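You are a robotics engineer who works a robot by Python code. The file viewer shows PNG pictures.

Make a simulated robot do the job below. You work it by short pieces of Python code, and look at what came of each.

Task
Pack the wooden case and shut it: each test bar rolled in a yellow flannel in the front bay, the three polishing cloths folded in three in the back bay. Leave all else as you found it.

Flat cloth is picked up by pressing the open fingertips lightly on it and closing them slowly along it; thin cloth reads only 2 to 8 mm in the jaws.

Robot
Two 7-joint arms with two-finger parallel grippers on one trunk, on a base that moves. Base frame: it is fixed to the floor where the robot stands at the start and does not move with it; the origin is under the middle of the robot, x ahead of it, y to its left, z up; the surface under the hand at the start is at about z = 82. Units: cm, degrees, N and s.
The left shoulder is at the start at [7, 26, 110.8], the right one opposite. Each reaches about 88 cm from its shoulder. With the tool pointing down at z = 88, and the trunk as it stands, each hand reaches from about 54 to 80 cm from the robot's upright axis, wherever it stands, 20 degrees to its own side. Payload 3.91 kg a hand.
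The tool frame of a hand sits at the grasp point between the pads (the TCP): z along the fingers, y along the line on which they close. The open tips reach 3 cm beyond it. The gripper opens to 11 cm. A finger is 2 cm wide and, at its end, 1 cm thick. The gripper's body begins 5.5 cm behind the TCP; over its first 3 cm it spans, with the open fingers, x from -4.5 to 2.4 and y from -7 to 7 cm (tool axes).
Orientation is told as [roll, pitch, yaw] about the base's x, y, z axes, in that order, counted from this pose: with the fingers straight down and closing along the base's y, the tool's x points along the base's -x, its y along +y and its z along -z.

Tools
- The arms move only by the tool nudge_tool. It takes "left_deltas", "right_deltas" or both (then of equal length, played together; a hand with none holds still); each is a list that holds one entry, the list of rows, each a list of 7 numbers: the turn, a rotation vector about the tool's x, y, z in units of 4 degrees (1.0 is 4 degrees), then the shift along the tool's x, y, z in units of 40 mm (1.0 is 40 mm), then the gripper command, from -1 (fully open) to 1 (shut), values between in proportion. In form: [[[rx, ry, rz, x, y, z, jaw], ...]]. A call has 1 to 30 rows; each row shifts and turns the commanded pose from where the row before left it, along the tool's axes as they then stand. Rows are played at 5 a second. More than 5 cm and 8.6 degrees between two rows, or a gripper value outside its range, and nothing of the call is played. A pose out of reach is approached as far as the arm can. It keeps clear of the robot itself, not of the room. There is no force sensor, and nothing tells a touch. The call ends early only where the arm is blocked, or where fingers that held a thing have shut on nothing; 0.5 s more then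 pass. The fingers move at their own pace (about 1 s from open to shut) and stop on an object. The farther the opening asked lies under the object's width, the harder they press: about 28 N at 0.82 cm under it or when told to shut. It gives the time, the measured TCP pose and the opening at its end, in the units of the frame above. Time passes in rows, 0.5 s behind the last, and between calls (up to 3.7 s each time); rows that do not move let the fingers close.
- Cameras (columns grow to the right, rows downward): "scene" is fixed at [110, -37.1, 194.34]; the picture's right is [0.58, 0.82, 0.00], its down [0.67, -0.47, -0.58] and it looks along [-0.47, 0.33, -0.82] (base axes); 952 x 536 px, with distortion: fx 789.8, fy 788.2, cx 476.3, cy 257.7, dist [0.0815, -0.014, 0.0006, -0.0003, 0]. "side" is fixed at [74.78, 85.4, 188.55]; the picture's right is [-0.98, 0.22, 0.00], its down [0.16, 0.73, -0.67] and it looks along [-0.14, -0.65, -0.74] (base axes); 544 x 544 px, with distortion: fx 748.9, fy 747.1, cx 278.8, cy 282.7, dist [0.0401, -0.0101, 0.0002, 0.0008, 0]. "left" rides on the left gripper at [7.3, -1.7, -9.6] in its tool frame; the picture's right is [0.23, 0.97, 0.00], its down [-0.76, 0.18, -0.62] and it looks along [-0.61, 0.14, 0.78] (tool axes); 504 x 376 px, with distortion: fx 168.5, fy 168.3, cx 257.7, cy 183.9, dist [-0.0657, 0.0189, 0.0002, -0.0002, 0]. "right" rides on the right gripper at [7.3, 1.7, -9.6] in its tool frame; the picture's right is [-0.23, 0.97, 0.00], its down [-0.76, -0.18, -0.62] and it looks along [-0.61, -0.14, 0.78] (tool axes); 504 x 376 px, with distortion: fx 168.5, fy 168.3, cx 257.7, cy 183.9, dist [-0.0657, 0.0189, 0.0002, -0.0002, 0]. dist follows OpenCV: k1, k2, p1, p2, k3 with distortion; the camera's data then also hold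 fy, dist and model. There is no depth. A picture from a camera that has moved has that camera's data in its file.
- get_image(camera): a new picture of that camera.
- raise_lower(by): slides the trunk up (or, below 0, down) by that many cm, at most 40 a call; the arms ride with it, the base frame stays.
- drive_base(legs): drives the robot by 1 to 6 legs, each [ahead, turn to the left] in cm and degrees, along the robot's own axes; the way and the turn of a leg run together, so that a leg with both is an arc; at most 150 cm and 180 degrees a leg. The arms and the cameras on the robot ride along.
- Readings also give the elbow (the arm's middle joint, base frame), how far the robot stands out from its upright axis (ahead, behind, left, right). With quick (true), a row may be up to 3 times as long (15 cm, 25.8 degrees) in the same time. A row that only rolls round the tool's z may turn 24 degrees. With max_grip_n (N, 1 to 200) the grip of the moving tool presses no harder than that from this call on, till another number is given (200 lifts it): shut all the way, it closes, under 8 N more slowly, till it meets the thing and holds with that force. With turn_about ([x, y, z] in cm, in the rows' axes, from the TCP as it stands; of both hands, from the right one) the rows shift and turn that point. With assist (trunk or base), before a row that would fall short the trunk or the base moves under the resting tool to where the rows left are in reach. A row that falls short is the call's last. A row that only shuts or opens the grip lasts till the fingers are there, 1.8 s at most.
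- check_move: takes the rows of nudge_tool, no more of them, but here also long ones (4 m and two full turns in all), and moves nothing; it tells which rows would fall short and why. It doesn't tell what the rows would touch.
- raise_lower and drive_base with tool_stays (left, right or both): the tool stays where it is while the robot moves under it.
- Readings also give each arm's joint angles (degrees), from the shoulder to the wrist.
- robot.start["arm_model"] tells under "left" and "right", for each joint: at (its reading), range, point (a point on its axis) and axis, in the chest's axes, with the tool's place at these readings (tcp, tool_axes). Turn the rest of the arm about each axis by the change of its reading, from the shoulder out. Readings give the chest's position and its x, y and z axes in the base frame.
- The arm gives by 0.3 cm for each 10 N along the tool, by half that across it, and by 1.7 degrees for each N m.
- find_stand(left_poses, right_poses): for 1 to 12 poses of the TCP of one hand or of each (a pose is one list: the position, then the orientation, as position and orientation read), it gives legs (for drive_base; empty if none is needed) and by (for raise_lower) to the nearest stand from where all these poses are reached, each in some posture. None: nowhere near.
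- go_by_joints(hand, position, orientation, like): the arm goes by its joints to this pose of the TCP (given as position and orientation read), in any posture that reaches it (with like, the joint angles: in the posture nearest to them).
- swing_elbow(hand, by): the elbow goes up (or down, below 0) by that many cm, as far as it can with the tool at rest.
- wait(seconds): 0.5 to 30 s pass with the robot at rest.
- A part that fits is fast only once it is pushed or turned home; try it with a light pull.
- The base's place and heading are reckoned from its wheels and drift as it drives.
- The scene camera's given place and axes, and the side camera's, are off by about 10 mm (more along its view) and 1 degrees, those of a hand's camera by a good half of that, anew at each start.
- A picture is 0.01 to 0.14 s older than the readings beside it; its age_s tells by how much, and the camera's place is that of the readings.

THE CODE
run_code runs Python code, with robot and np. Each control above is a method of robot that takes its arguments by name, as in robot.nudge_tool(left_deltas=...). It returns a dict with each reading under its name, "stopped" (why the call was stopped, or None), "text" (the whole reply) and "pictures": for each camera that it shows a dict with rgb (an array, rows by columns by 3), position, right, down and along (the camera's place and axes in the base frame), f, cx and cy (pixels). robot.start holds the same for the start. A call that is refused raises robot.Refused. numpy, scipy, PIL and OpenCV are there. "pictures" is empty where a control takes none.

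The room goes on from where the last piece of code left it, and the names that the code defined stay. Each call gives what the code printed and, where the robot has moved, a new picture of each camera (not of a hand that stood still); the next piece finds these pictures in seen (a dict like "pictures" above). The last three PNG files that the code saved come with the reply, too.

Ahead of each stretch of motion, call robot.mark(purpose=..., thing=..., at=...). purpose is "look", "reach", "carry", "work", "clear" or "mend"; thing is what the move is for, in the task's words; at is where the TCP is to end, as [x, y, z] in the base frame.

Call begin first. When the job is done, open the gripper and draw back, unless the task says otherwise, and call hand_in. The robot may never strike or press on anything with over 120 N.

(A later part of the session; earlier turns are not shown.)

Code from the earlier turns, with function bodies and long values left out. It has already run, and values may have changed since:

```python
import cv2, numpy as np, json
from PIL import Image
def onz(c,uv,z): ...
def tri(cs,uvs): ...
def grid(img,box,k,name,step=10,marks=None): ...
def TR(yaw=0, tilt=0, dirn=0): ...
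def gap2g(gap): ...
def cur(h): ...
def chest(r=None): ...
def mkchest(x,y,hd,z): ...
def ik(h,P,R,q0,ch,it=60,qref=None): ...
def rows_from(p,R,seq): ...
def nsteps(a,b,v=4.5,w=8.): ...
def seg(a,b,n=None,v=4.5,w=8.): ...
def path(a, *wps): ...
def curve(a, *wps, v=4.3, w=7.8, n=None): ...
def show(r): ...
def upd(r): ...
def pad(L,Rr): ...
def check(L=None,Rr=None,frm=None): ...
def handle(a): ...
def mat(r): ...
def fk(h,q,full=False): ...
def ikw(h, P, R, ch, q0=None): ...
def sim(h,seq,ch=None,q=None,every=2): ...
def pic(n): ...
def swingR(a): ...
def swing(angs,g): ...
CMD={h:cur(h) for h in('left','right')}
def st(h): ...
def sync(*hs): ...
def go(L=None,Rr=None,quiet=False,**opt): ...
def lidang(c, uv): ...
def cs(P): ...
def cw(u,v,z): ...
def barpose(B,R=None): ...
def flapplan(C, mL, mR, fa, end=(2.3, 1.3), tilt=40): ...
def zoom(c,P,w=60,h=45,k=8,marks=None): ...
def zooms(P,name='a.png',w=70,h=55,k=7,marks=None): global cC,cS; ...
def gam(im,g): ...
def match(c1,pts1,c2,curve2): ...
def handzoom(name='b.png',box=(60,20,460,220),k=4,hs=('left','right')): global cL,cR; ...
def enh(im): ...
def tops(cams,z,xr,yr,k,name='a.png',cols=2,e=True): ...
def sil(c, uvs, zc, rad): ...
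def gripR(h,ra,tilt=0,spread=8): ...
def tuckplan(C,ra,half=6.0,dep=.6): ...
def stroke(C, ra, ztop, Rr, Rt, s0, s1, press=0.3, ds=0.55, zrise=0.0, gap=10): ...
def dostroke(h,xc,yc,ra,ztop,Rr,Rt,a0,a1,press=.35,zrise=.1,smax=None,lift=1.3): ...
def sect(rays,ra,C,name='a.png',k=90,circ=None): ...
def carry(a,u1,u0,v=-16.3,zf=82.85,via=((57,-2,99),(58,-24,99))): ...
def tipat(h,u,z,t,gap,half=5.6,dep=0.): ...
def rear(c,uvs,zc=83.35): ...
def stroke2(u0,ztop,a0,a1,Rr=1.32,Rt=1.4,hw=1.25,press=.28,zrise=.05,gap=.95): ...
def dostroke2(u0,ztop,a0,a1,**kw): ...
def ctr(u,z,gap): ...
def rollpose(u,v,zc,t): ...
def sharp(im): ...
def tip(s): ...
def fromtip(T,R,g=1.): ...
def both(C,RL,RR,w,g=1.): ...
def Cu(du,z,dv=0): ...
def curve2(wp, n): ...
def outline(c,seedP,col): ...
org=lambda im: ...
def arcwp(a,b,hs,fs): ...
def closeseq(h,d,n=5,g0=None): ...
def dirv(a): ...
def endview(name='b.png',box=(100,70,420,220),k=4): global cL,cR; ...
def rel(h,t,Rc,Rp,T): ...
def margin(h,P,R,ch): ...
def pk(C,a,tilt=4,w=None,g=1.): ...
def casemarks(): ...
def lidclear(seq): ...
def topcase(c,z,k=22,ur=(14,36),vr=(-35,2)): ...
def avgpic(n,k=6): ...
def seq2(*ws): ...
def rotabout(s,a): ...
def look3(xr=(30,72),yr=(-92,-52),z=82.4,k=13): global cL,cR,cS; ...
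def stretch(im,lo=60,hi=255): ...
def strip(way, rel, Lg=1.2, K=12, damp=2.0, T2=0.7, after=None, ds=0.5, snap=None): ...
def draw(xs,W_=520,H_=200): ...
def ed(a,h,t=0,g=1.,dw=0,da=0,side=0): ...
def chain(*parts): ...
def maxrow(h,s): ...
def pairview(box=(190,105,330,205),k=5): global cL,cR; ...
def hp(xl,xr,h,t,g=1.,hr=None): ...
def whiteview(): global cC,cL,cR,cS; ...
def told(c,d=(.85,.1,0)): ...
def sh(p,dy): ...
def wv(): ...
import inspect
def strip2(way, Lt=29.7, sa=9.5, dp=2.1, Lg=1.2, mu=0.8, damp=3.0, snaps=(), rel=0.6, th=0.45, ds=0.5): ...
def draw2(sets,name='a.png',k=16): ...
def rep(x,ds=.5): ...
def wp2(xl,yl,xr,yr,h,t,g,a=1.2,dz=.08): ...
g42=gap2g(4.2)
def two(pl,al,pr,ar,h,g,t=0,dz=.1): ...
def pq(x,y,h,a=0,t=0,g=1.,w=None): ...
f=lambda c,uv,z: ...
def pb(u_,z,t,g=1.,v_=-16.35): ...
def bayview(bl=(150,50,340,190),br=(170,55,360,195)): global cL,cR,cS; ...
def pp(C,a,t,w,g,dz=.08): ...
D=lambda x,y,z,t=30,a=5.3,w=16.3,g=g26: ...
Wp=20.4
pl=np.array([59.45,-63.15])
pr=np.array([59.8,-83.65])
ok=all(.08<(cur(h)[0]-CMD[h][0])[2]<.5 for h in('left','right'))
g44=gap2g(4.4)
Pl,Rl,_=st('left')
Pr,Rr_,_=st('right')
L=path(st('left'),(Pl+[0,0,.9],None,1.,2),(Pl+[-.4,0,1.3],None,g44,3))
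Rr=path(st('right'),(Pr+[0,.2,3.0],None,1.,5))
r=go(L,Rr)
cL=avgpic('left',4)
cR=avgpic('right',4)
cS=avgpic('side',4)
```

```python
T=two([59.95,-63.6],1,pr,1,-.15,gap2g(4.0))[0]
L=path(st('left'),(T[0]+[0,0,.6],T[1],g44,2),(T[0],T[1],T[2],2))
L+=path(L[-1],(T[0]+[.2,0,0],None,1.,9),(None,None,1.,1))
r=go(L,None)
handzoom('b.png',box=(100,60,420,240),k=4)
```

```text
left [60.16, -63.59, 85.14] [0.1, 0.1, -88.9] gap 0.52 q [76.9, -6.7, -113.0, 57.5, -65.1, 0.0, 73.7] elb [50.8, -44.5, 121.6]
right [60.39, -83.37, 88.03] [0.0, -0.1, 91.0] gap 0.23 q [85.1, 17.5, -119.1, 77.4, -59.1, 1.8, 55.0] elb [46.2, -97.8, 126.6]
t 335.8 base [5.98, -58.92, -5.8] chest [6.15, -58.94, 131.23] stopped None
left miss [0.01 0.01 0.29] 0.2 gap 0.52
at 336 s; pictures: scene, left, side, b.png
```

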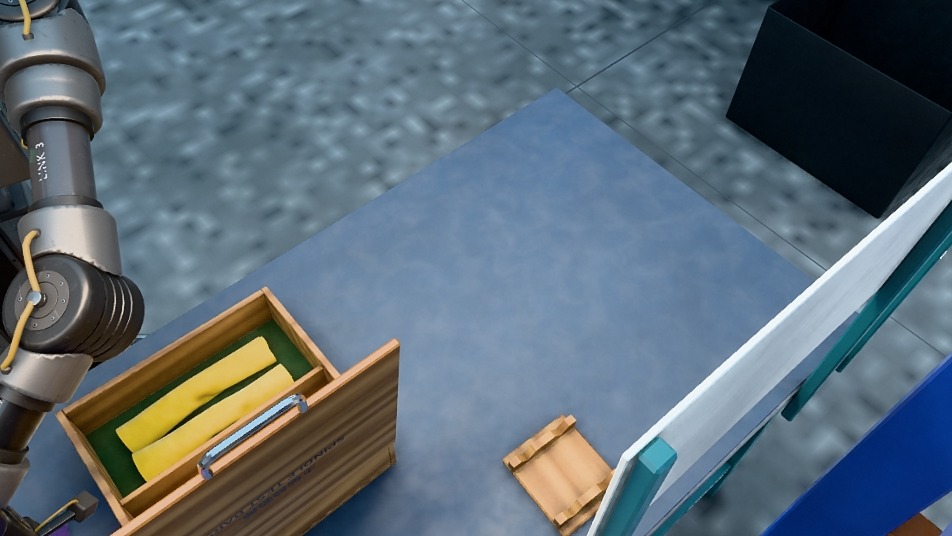

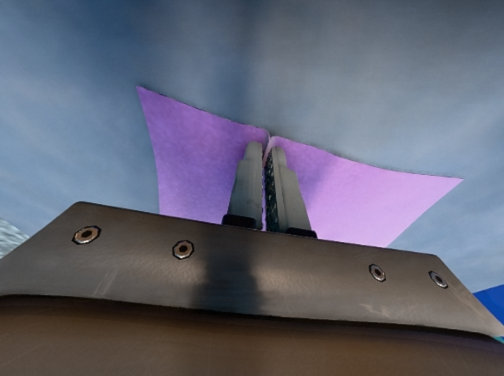

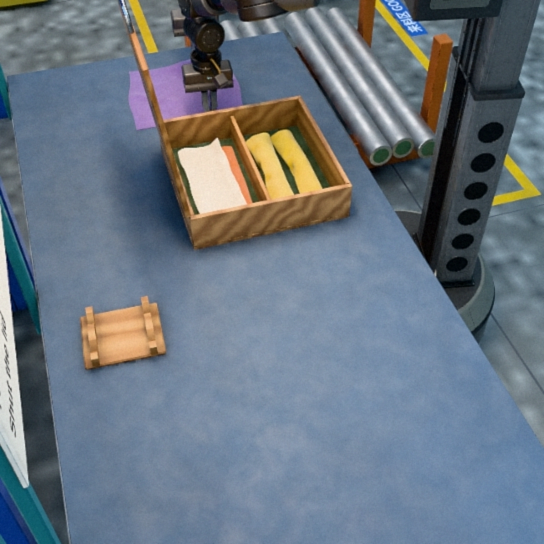

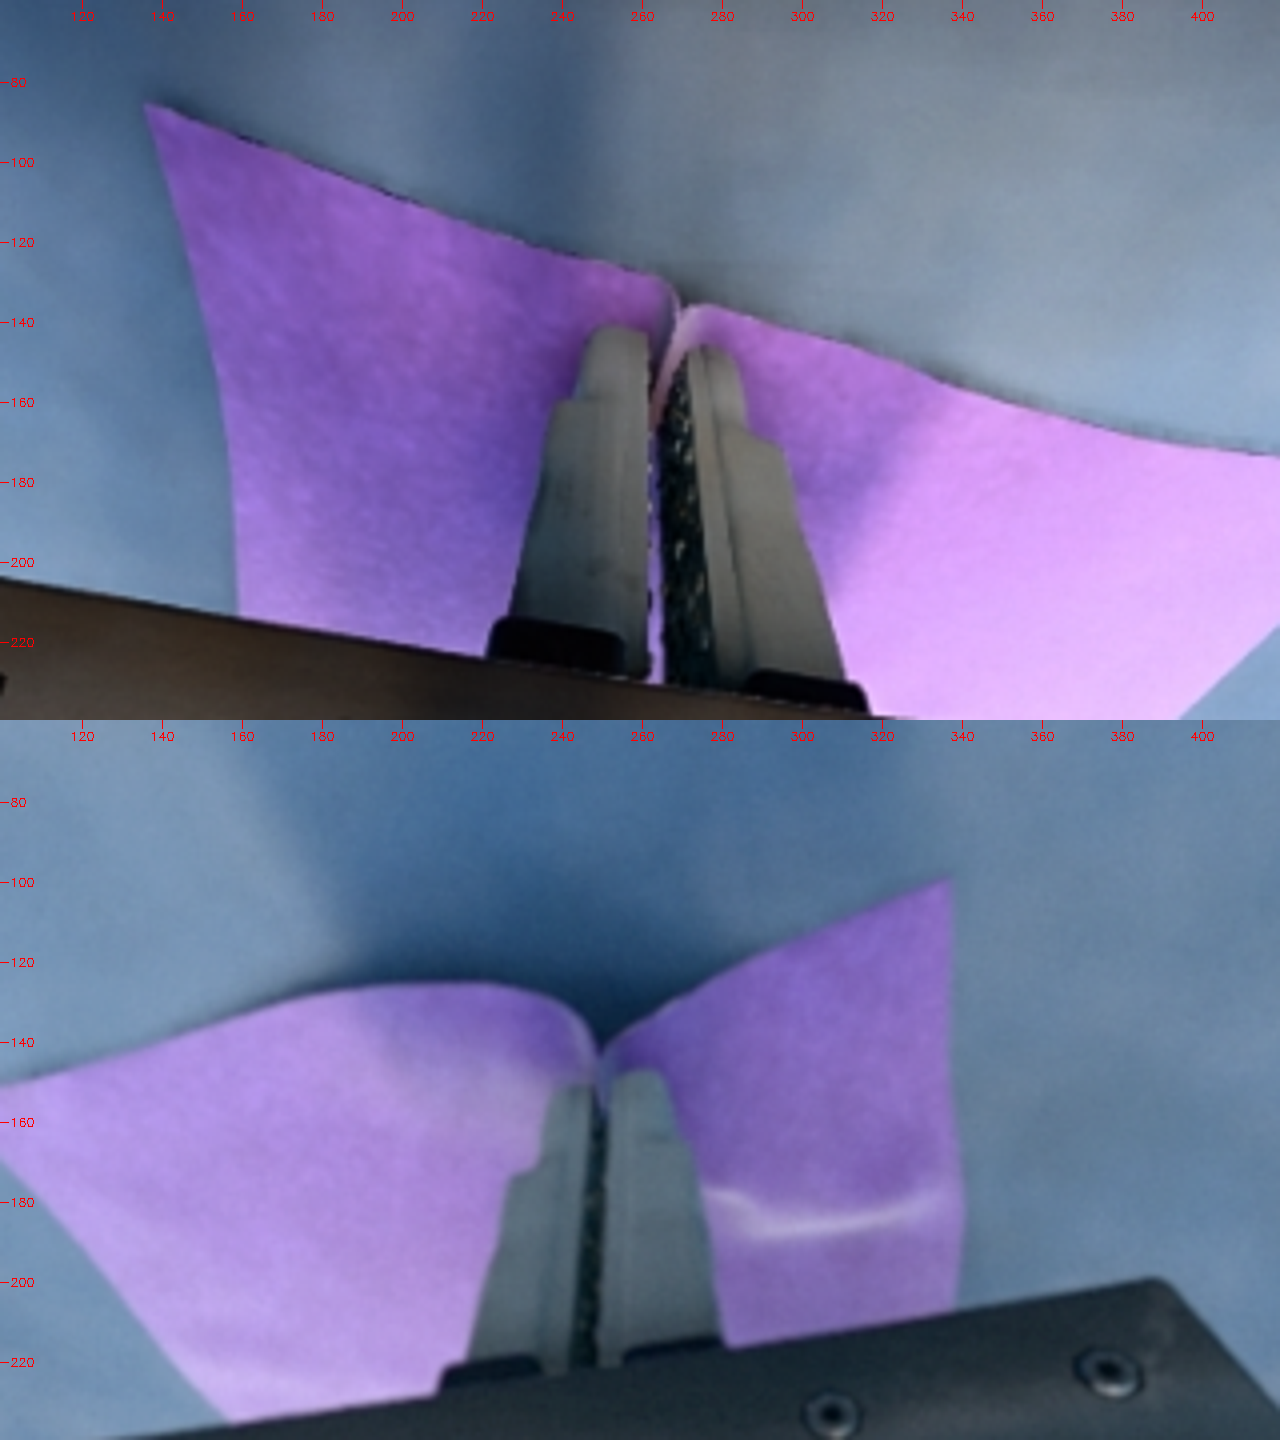

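```python
print('L',onz(cL,[(136,85),(146,118),(154,150),(464,178)],82.2),'R',onz(cR,[(338,99),(337,135),(340,180)],82.2))
tl,tr=tip(st('left')),tip(st('right'));print(tl,tr,np.linalg.norm(tl-tr))
Wq=19.9
E0=pb(18.3,114.2,0);E=tuple(rotabout(s,-19.1) for s in E0);C=(tip(E[0])+tip(E[1]))/2;print(C)
L,Rr=curve2([pq(60.6,-73.4,4.5,0.6),pq(62,-72.5,14,-1),pq(62.5,-69.5,25,-5),pq(61.5,-63,30.8,-10),E],18)
print(maxrow('left',L),maxrow('right',Rr),lidclear(L),lidclear(Rr),[lidclear([rotabout(L[-1],a)]) for a in(0,6,12,19.1)]);r=check(L,Rr)
for p in L[8:]: print(cs(tip(p)))
```

```text
L [[ 51.48 -60.65  82.2 ]
 [ 51.81 -62.6   82.2 ]
 [ 52.06 -65.    82.2 ]
 [ 77.5  -61.02  82.2 ]] R [[ 52.48 -86.08  82.2 ]
 [ 52.4  -82.83  82.2 ]
 [ 51.71 -77.21  82.2 ]]
[ 60.15 -63.6   81.85] [ 60.4  -83.44  85.  ] 20.089595507294273
[ 60.31 -55.31 114.2 ]
(np.float64(1.3), np.float64(2.5)) (np.float64(1.3), np.float64(2.8)) 5.8 99 [np.float64(5.8), np.float64(7.0), np.float64(8.9), np.float64(12.0)]
every row is in reach
[ 23.01 -40.24 103.17]
[ 23.28 -39.51 105.39]
[ 23.42 -38.62 107.34]
[ 23.53 -37.29 109.21]
[ 23.66 -35.53 110.95]
[ 23.8  -33.58 112.3 ]
[ 23.92 -31.62 113.06]
[ 23.99 -29.52 113.63]
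[ 24.02 -27.26 114.04]
[ 24.03 -24.85 114.2 ]
at 336 s; pictures: scene, side
```

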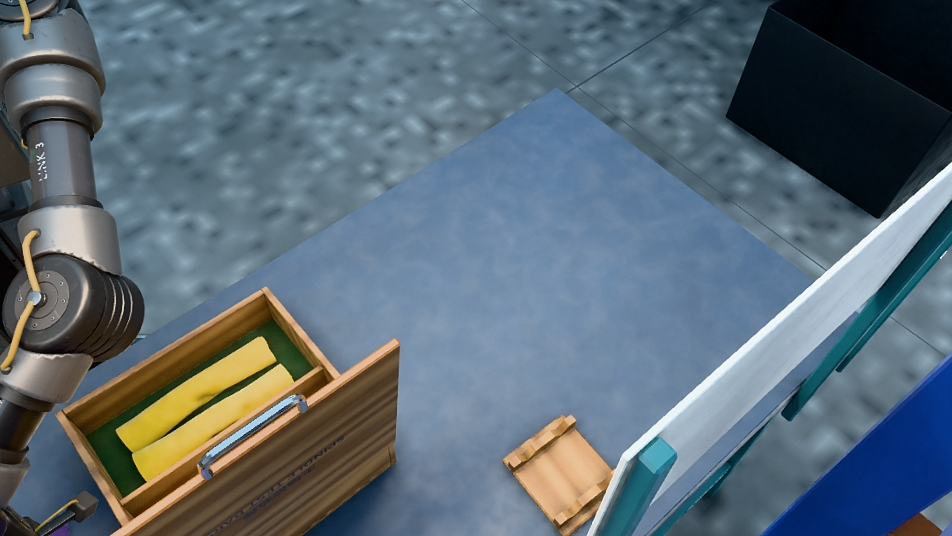

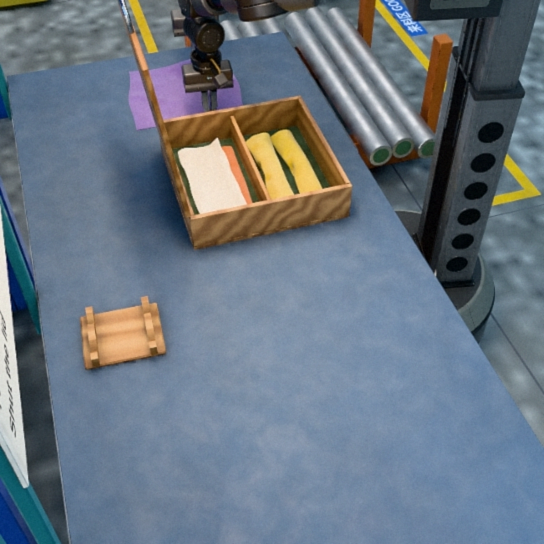

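```python
robot.mark(purpose='carry',thing='purple polishing cloth',at=list(np.round(E0[0][0],1)))
r=go(L,Rr)
if not r['stopped'] and min(r['left_finger_gap'],r['right_finger_gap'])>.12:
    r=robot.drive_base(legs=[[0,19.3]]);upd(r);sync();show(r)
    print(cs(tip(st('left'))),cs(tip(st('right'))))
cL=avgpic('left',5);cR=avgpic('right',5);cS=avgpic('side',5);cC=avgpic('scene',5)
Image.fromarray(np.hstack([grid(cL['rgb'],(230,45,360,190),6,None),grid(cR['rgb'],(160,55,290,200),6,None)])).save('a.png')
Image.fromarray(np.hstack([grid(cC['rgb'],(50,280,320,490),4,None),grid(cS['rgb'],(180,30,290,198),5,None)])).save('b.png')
```

```text
left [62.7, -45.5, 117.08] [0.0, -0.2, -103.6] gap 0.23 q [120.7, 20.8, -118.5, 95.9, -70.3, 26.7, 64.5] elb [48.6, -26.0, 148.6]
right [57.99, -64.83, 117.14] [-0.1, 0.0, 76.4] gap 0.23 q [118.8, -1.6, -111.9, 86.5, -69.1, 30.0, 96.1] elb [44.5, -84.9, 148.5]
t 340.7 base [5.98, -58.92, -5.8] chest [6.24, -58.97, 131.31] stopped None
left miss [ 0.05  0.13 -0.12] 0.2 gap 0.23
right miss [ 0.02  0.15 -0.06] 0.1 gap 0.23
left [54.79, -27.0, 117.08] [0.0, -0.3, -83.9] gap 0.23 q [120.7, 20.9, -118.5, 95.8, -70.3, 26.7, 64.4] elb [35.0, -13.6, 148.6]
right [56.93, -46.79, 117.16] [-0.1, 0.1, 96.1] gap 0.23 q [118.8, -1.7, -111.9, 86.4, -69.2, 30.0, 96.0] elb [51.0, -70.3, 148.5]
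t 342.8 base [6.32, -59.24, 14.3] chest [6.2, -58.8, 131.31] stopped None
[ 17.99  -5.56 114.08] [ 18.22 -25.45 114.16]
at 345 s; pictures: scene, right, left, side, a.png, b.png
```

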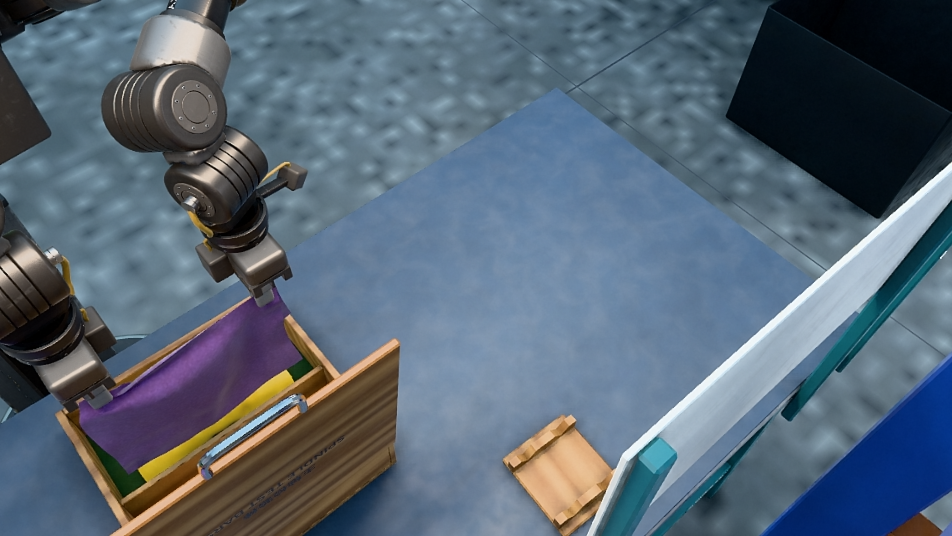

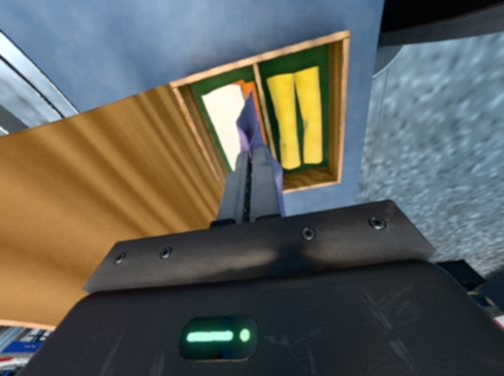

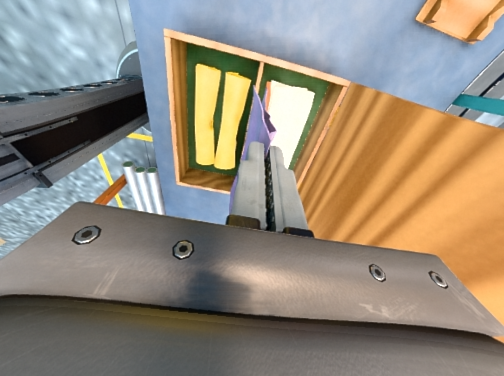

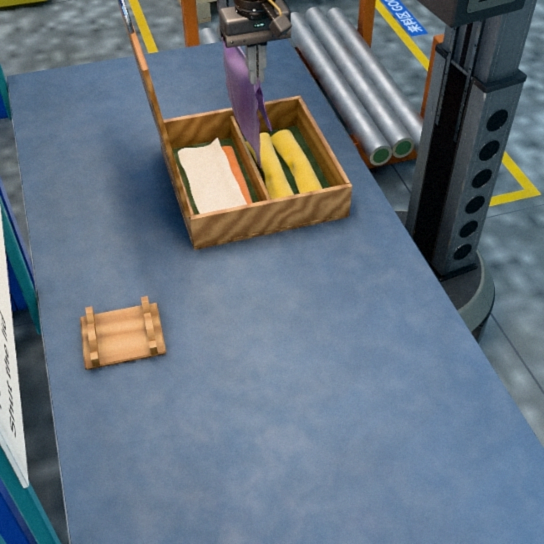

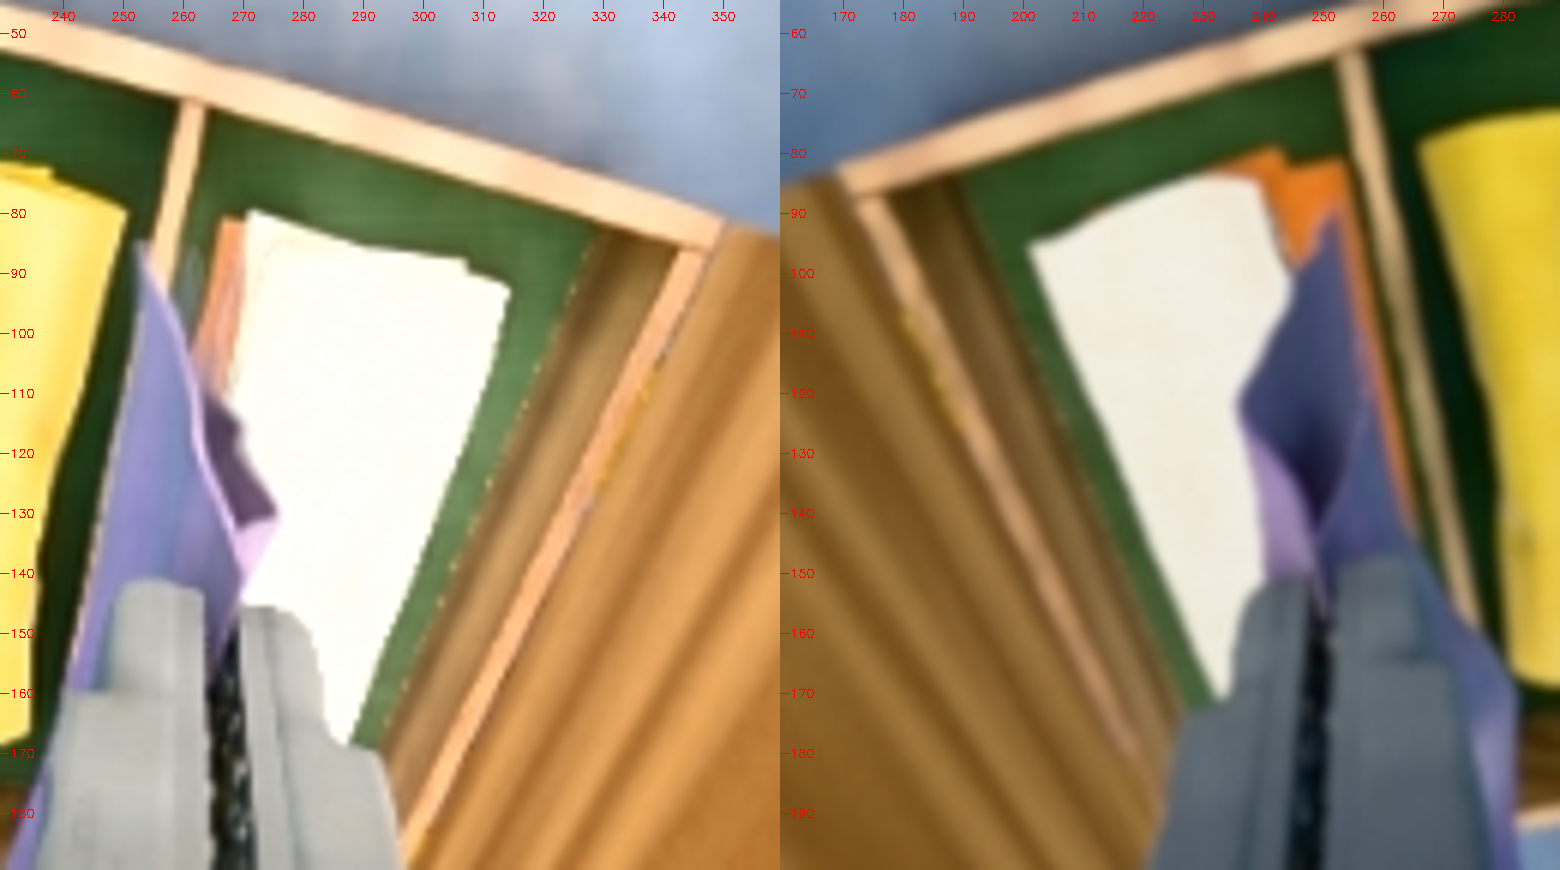

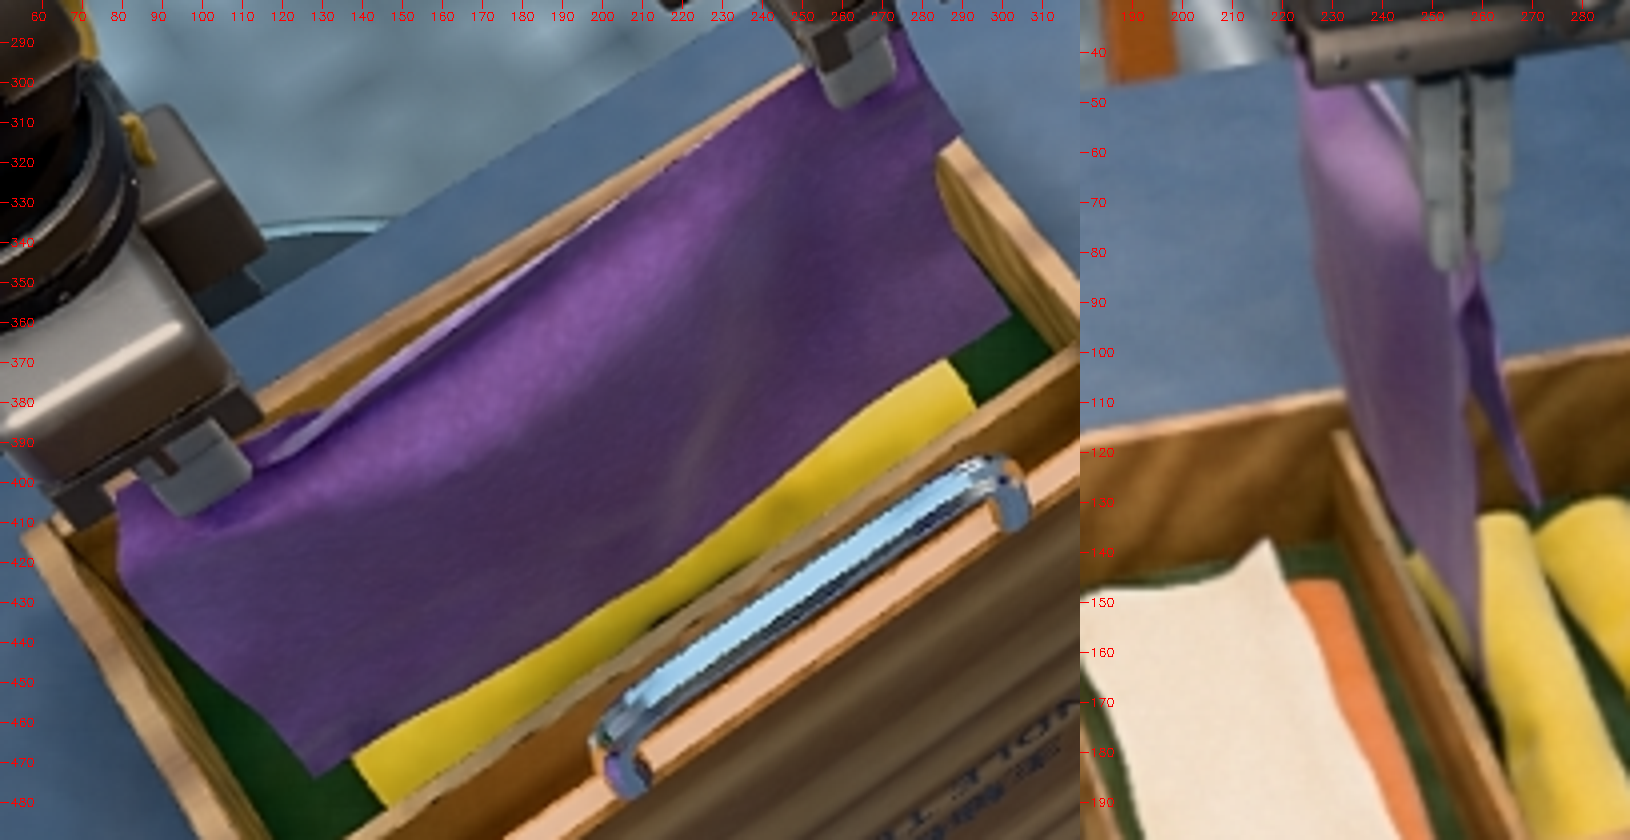

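```python
tC,tS=told(cC,(.4,0,.4)),told(cS,(.4,0,.4))
for nm,cams,uvs in(('tipL far',[tC,tS],[(265.5,302),(252.5,83)]),('botL',[tC,tS,cL],[(302,358.5),(259.5,167),(261.5,85)]),('botL2',[tC,tS],[(302,358.5),(259.5,167)]),('botR',[tC,cR],[(128,473.5),(252,89)]),('flapL',[tC,tS,cL],[(290,312),(271.5,132),(252.5,84)])):
    P,e=tri(cams,uvs);print(nm,cs(P),e)
print('L divider far edge',f(cL,[(263.5,62)],89.4),'rim corner in',f(cL,[(343,85)],90.6))
print('R divider far edge',f(cR,[(252,63.5)],89.4),'rim corner in',f(cR,[(176,87)],90.6))
print('white',f(cL,[(271,79.5),(314.5,92.5)],84.7),f(cR,[(201,95.5),(239,85)],85.3))
for nm,cams,uvs in(('white far L',[cL,cR],[(314.5,92.5),(232,171)]),('white far R',[tS,cR],[(178,150),(201,95.5)])):
    P,e=tri(cams,uvs);print(nm,cs(P),e)
Image.fromarray(np.hstack([grid(cL['rgb'],(200,70,300,230),6,None),grid(cR['rgb'],(215,70,315,230),6,None)])).save('a.png')
```

```text
tipL far [ 18.74  -5.98 114.16] [0.02 0.02]
botL [17.98 -3.67 96.66] [0.21 0.54 0.7 ]
botL2 [18.39 -3.86 96.93] [0.06 0.06]
botR [ 18.19 -28.69  97.17] [0.13 0.13]
flapL [ 16.23  -2.55 105.41] [0.21 0.16 0.31]
L divider far edge [[17.11, -0.58, 89.4]] rim corner in [[32.06, -0.29, 90.6]]
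R divider far edge [[17.63, -31.62, 89.4]] rim corner in [[32.62, -31.46, 90.6]]
white [[19.53, -3.35, 84.7], [29.43, -3.38, 84.7]] [[30.39, -28.33, 85.3], [21.49, -28.34, 85.3]]
white far L [31.45 -3.88 79.7 ] [0.4 0.4]
white far R [ 30.25 -28.33  85.51] [0.06 0.06]
at 345 s; pictures: a.png
```

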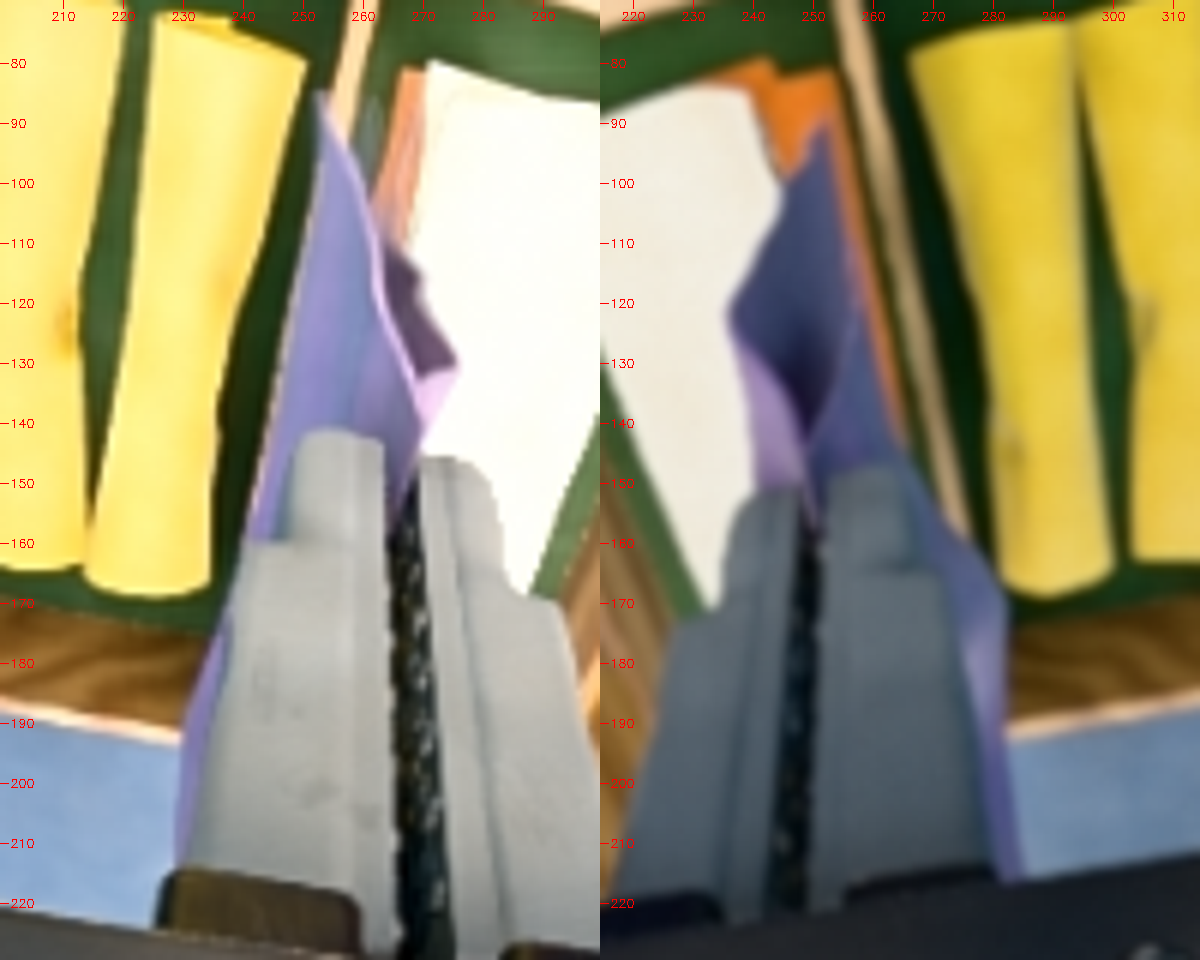

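```python
src=inspect.getsource(strip2).replace('def strip2(way,','def strip4(way,kink=0,').replace('M=B*tha/ds','M=B*(tha-th0)/ds').replace('    held=abs','    th0=np.where((s[1:-1]>sa-dp-1.6)&(s[1:-1]<sa-dp-.1),np.radians(kink)/3,0)\n    held=abs')
exec(src)
def rep2(x,ds=.5):
    i1=10+np.argmin(x[10:34,0]);i2=28+np.argmax(x[28:,0]);print('edge0',x[0].round(1),'h1 s',i1*ds,x[i1].round(1),'h2 s',i2*ds,x[i2].round(1),'edge1',x[-1].round(1),'top',x[:,1].max().round(1))
pre=[(0,18.4,18.8,0),(.5,18.4,18.8,0),(.8,18.6,17.6,5),(1.1,20.2,16.4,10),(1.6,23.6,15.3,15)]
cands=[[(2.1,26.6,13,21),(2.7,30,9.7,28),(3.0,29,9.0,28),(3.6,26.2,7.2,25),(4.6,21.4,1.9,11)],
       [(2.1,26.6,13,21),(2.6,29.3,10.6,28),(3.0,27.6,9.3,28),(3.6,25,7.0,25),(4.6,21.2,1.9,11)],
       [(2.1,26.6,13,21),(2.7,30,10.3,30),(3.1,27.2,9.4,32),(3.6,25,7.2,28),(4.6,21.4,1.9,11)]]
sets=[]
for w in cands:
    o=strip4(pre+w,Lt=30,sa=10.5,kink=45,snaps=(.5,2.7,3.05,3.3,3.6),mu=1.2);rep2(o[-1]);sets.append(o)
draw2(sets,k=14)
```

```text
edge0 [26.4  0.4] h1 s 10.0 [19.2  0.9] h2 s 20.5 [28.4  0.6] edge1 [19.1  0. ] top 1.7
edge0 [26.4  0.4] h1 s 10.0 [18.9  0.9] h2 s 20.5 [28.3  0.6] edge1 [19.1  0. ] top 1.7
edge0 [26.8  0.4] h1 s 9.0 [18.   0.3] h2 s 20.5 [28.7  0.6] edge1 [19.5  0. ] top 1.2
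at 345 s; pictures: a.png
```

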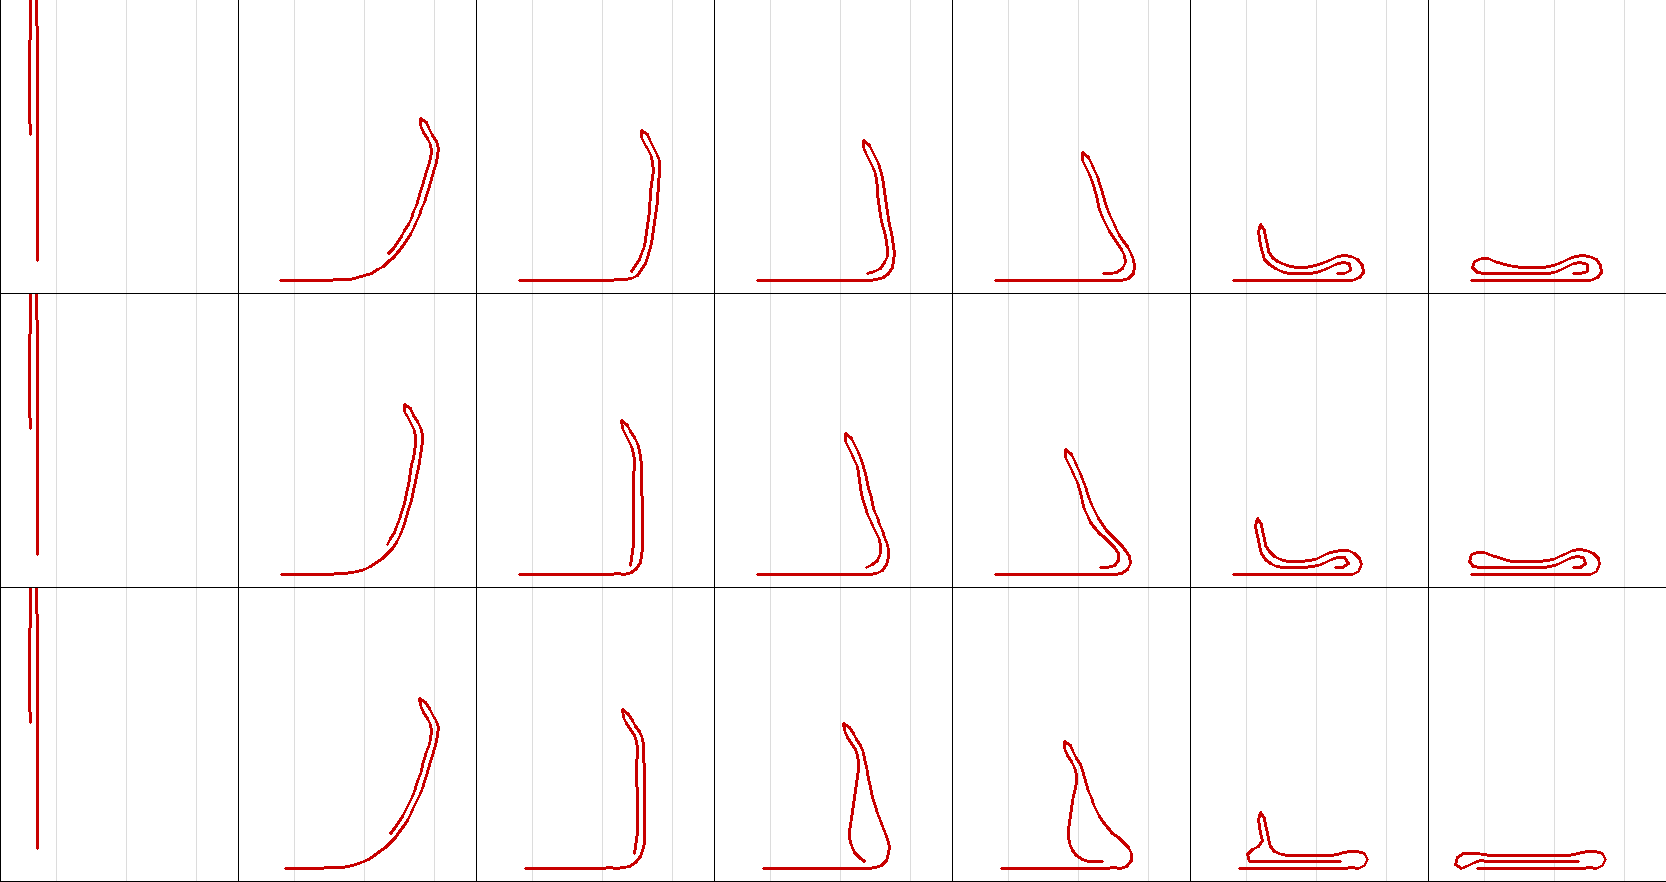

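```python
import os;print(os.cpu_count())
pre=[(0,18.4,18.8,0),(.5,18.4,18.8,0),(.8,18.6,17.6,5),(1.1,20.2,16.4,10),(1.6,23.6,15.3,15),(2.1,26.8,13,21),(2.6,29.8,10.5,25)]
cands={'A':[(3.0,28,9.7,18),(3.5,25.2,8.5,10),(4.0,23.2,6.2,8),(4.8,22,2.0,8)],
       'B':[(3.0,27.8,9.6,26),(3.5,24.8,8.3,22),(4.0,22.9,6.0,16),(4.8,22,2.0,10)]}
var=[dict(Lg=1.2,mu=1.2,kink=40,dz=0),dict(Lg=1.6,mu=.8,kink=50,dz=-.5),dict(Lg=1.5,mu=1.2,kink=60,dz=.5)]
sets=[]
for k_,w in cands.items():
    for v_ in var:
        v2=dict(v_);dz=v2.pop('dz');ww=np.array(pre+w,float);ww[:,2]+=dz
        o=strip4(ww,Lt=30,sa=10.5,snaps=(.5,2.6,3.0,3.5,4.0),damp=6,**v2);print(k_,end=' ');rep2(o[-1]);sets.append(o)
draw2(sets,k=11)
```

```text
2
A edge0 [26.3  0.4] h1 s 9.5 [17.4  0.7] h2 s 21.0 [28.2  0.4] edge1 [19.4  0. ] top 1.2
A edge0 [27.   0.4] h1 s 8.5 [18.6  0.8] h2 s 20.0 [28.9  0.8] edge1 [19.3  0. ] top 1.8
A edge0 [24.9  0.4] h1 s 8.0 [17.3  0.7] h2 s 20.5 [28.8  0.9] edge1 [19.9  0. ] top 1.7
B edge0 [26.7  0.4] h1 s 9.5 [17.4  0.4] h2 s 21.0 [28.1  0.6] edge1 [19.4  0. ] top 1.2
B edge0 [25.9  0.4] h1 s 10.0 [20.1  1.1] h2 s 20.0 [28.8  0.9] edge1 [19.3  0. ] top 2.0
B edge0 [25.2  0.4] h1 s 8.5 [17.3  0.9] h2 s 21.0 [28.7  0.5] edge1 [19.9  0. ] top 1.6
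at 345 s; pictures: a.png
```

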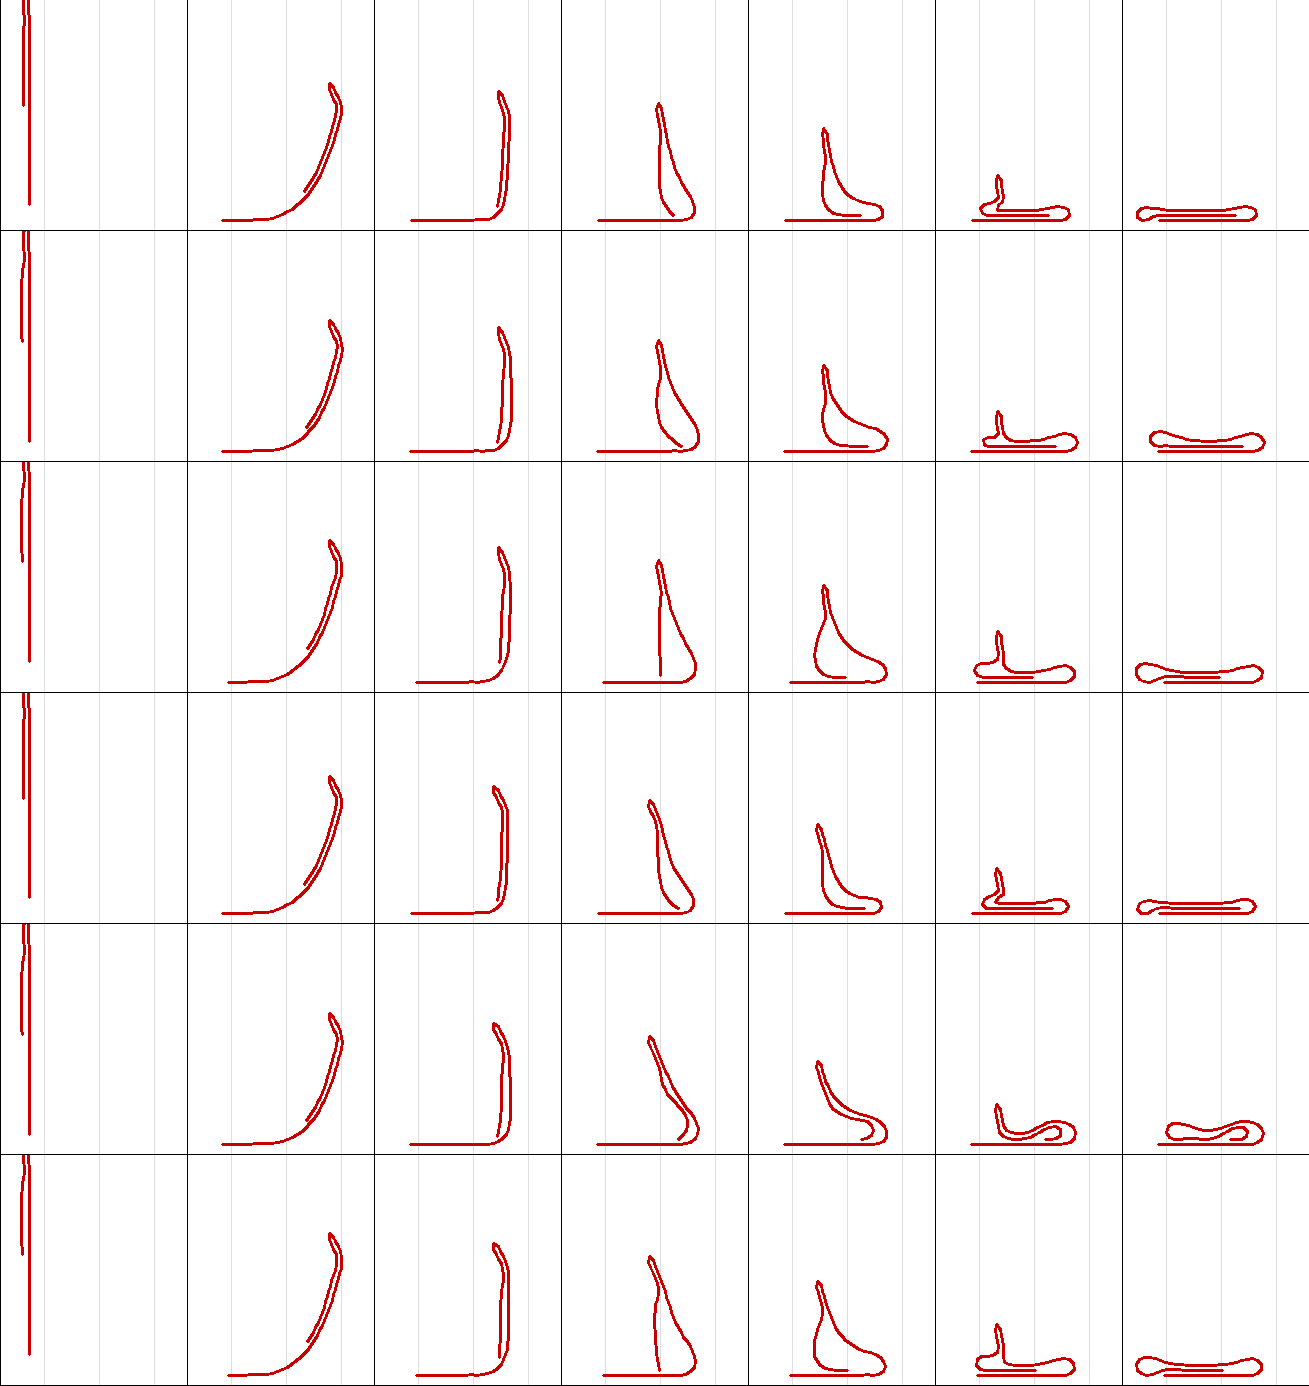

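```python
Z0=85.0;Wq=20.1
pv=lambda u_,h,t,g=1.:pb(u_,Z0+h,t,g,-15.65)
L,Rr=chain(([pv(18.8,24,1),pv(19.0,19.5,3),pv(19.3,17.6,6)],7),([pv(21.0,16.4,10),pv(24.4,15.3,15),pv(27.6,13,21),pv(30.6,10.5,26)],12),([pv(29.6,10.0,22),pv(28.8,9.7,18)],3))
print(maxrow('left',L),maxrow('right',Rr),lidclear(L),lidclear(Rr));r=check(L,Rr)
if 'every row' in r['text'] and lidclear(L)>1.3:
    robot.mark(purpose='work',thing='purple polishing cloth',at=list(np.round(L[-1][0],1)))
    r=go(L,Rr);bayview((110,50,320,200),(210,55,420,205))
```

```text
(np.float64(3.1), np.float64(1.7)) (np.float64(3.1), np.float64(1.7)) 2.0 2.0
every row is in reach
left [64.73, -26.31, 97.54] [18.2, 0.1, -84.5] gap 0.23 q [97.2, 17.0, -124.3, 81.7, -49.2, -4.2, 57.6] elb [40.2, -14.6, 134.2]
right [66.67, -46.33, 97.51] [-18.0, -0.3, 95.5] gap 0.23 q [94.9, -4.1, -120.1, 72.4, -60.9, -4.5, 87.4] elb [54.4, -68.0, 133.0]
t 350.4 base [6.32, -59.24, 14.3] chest [6.24, -58.92, 131.32] stopped None
left miss [ 0.09 -0.2  -0.01] 0.2 gap 0.23
right miss [ 0.11 -0.21 -0.04] 0.3 gap 0.23
at 351 s; pictures: scene, right, left, side, a.png, b.png
```

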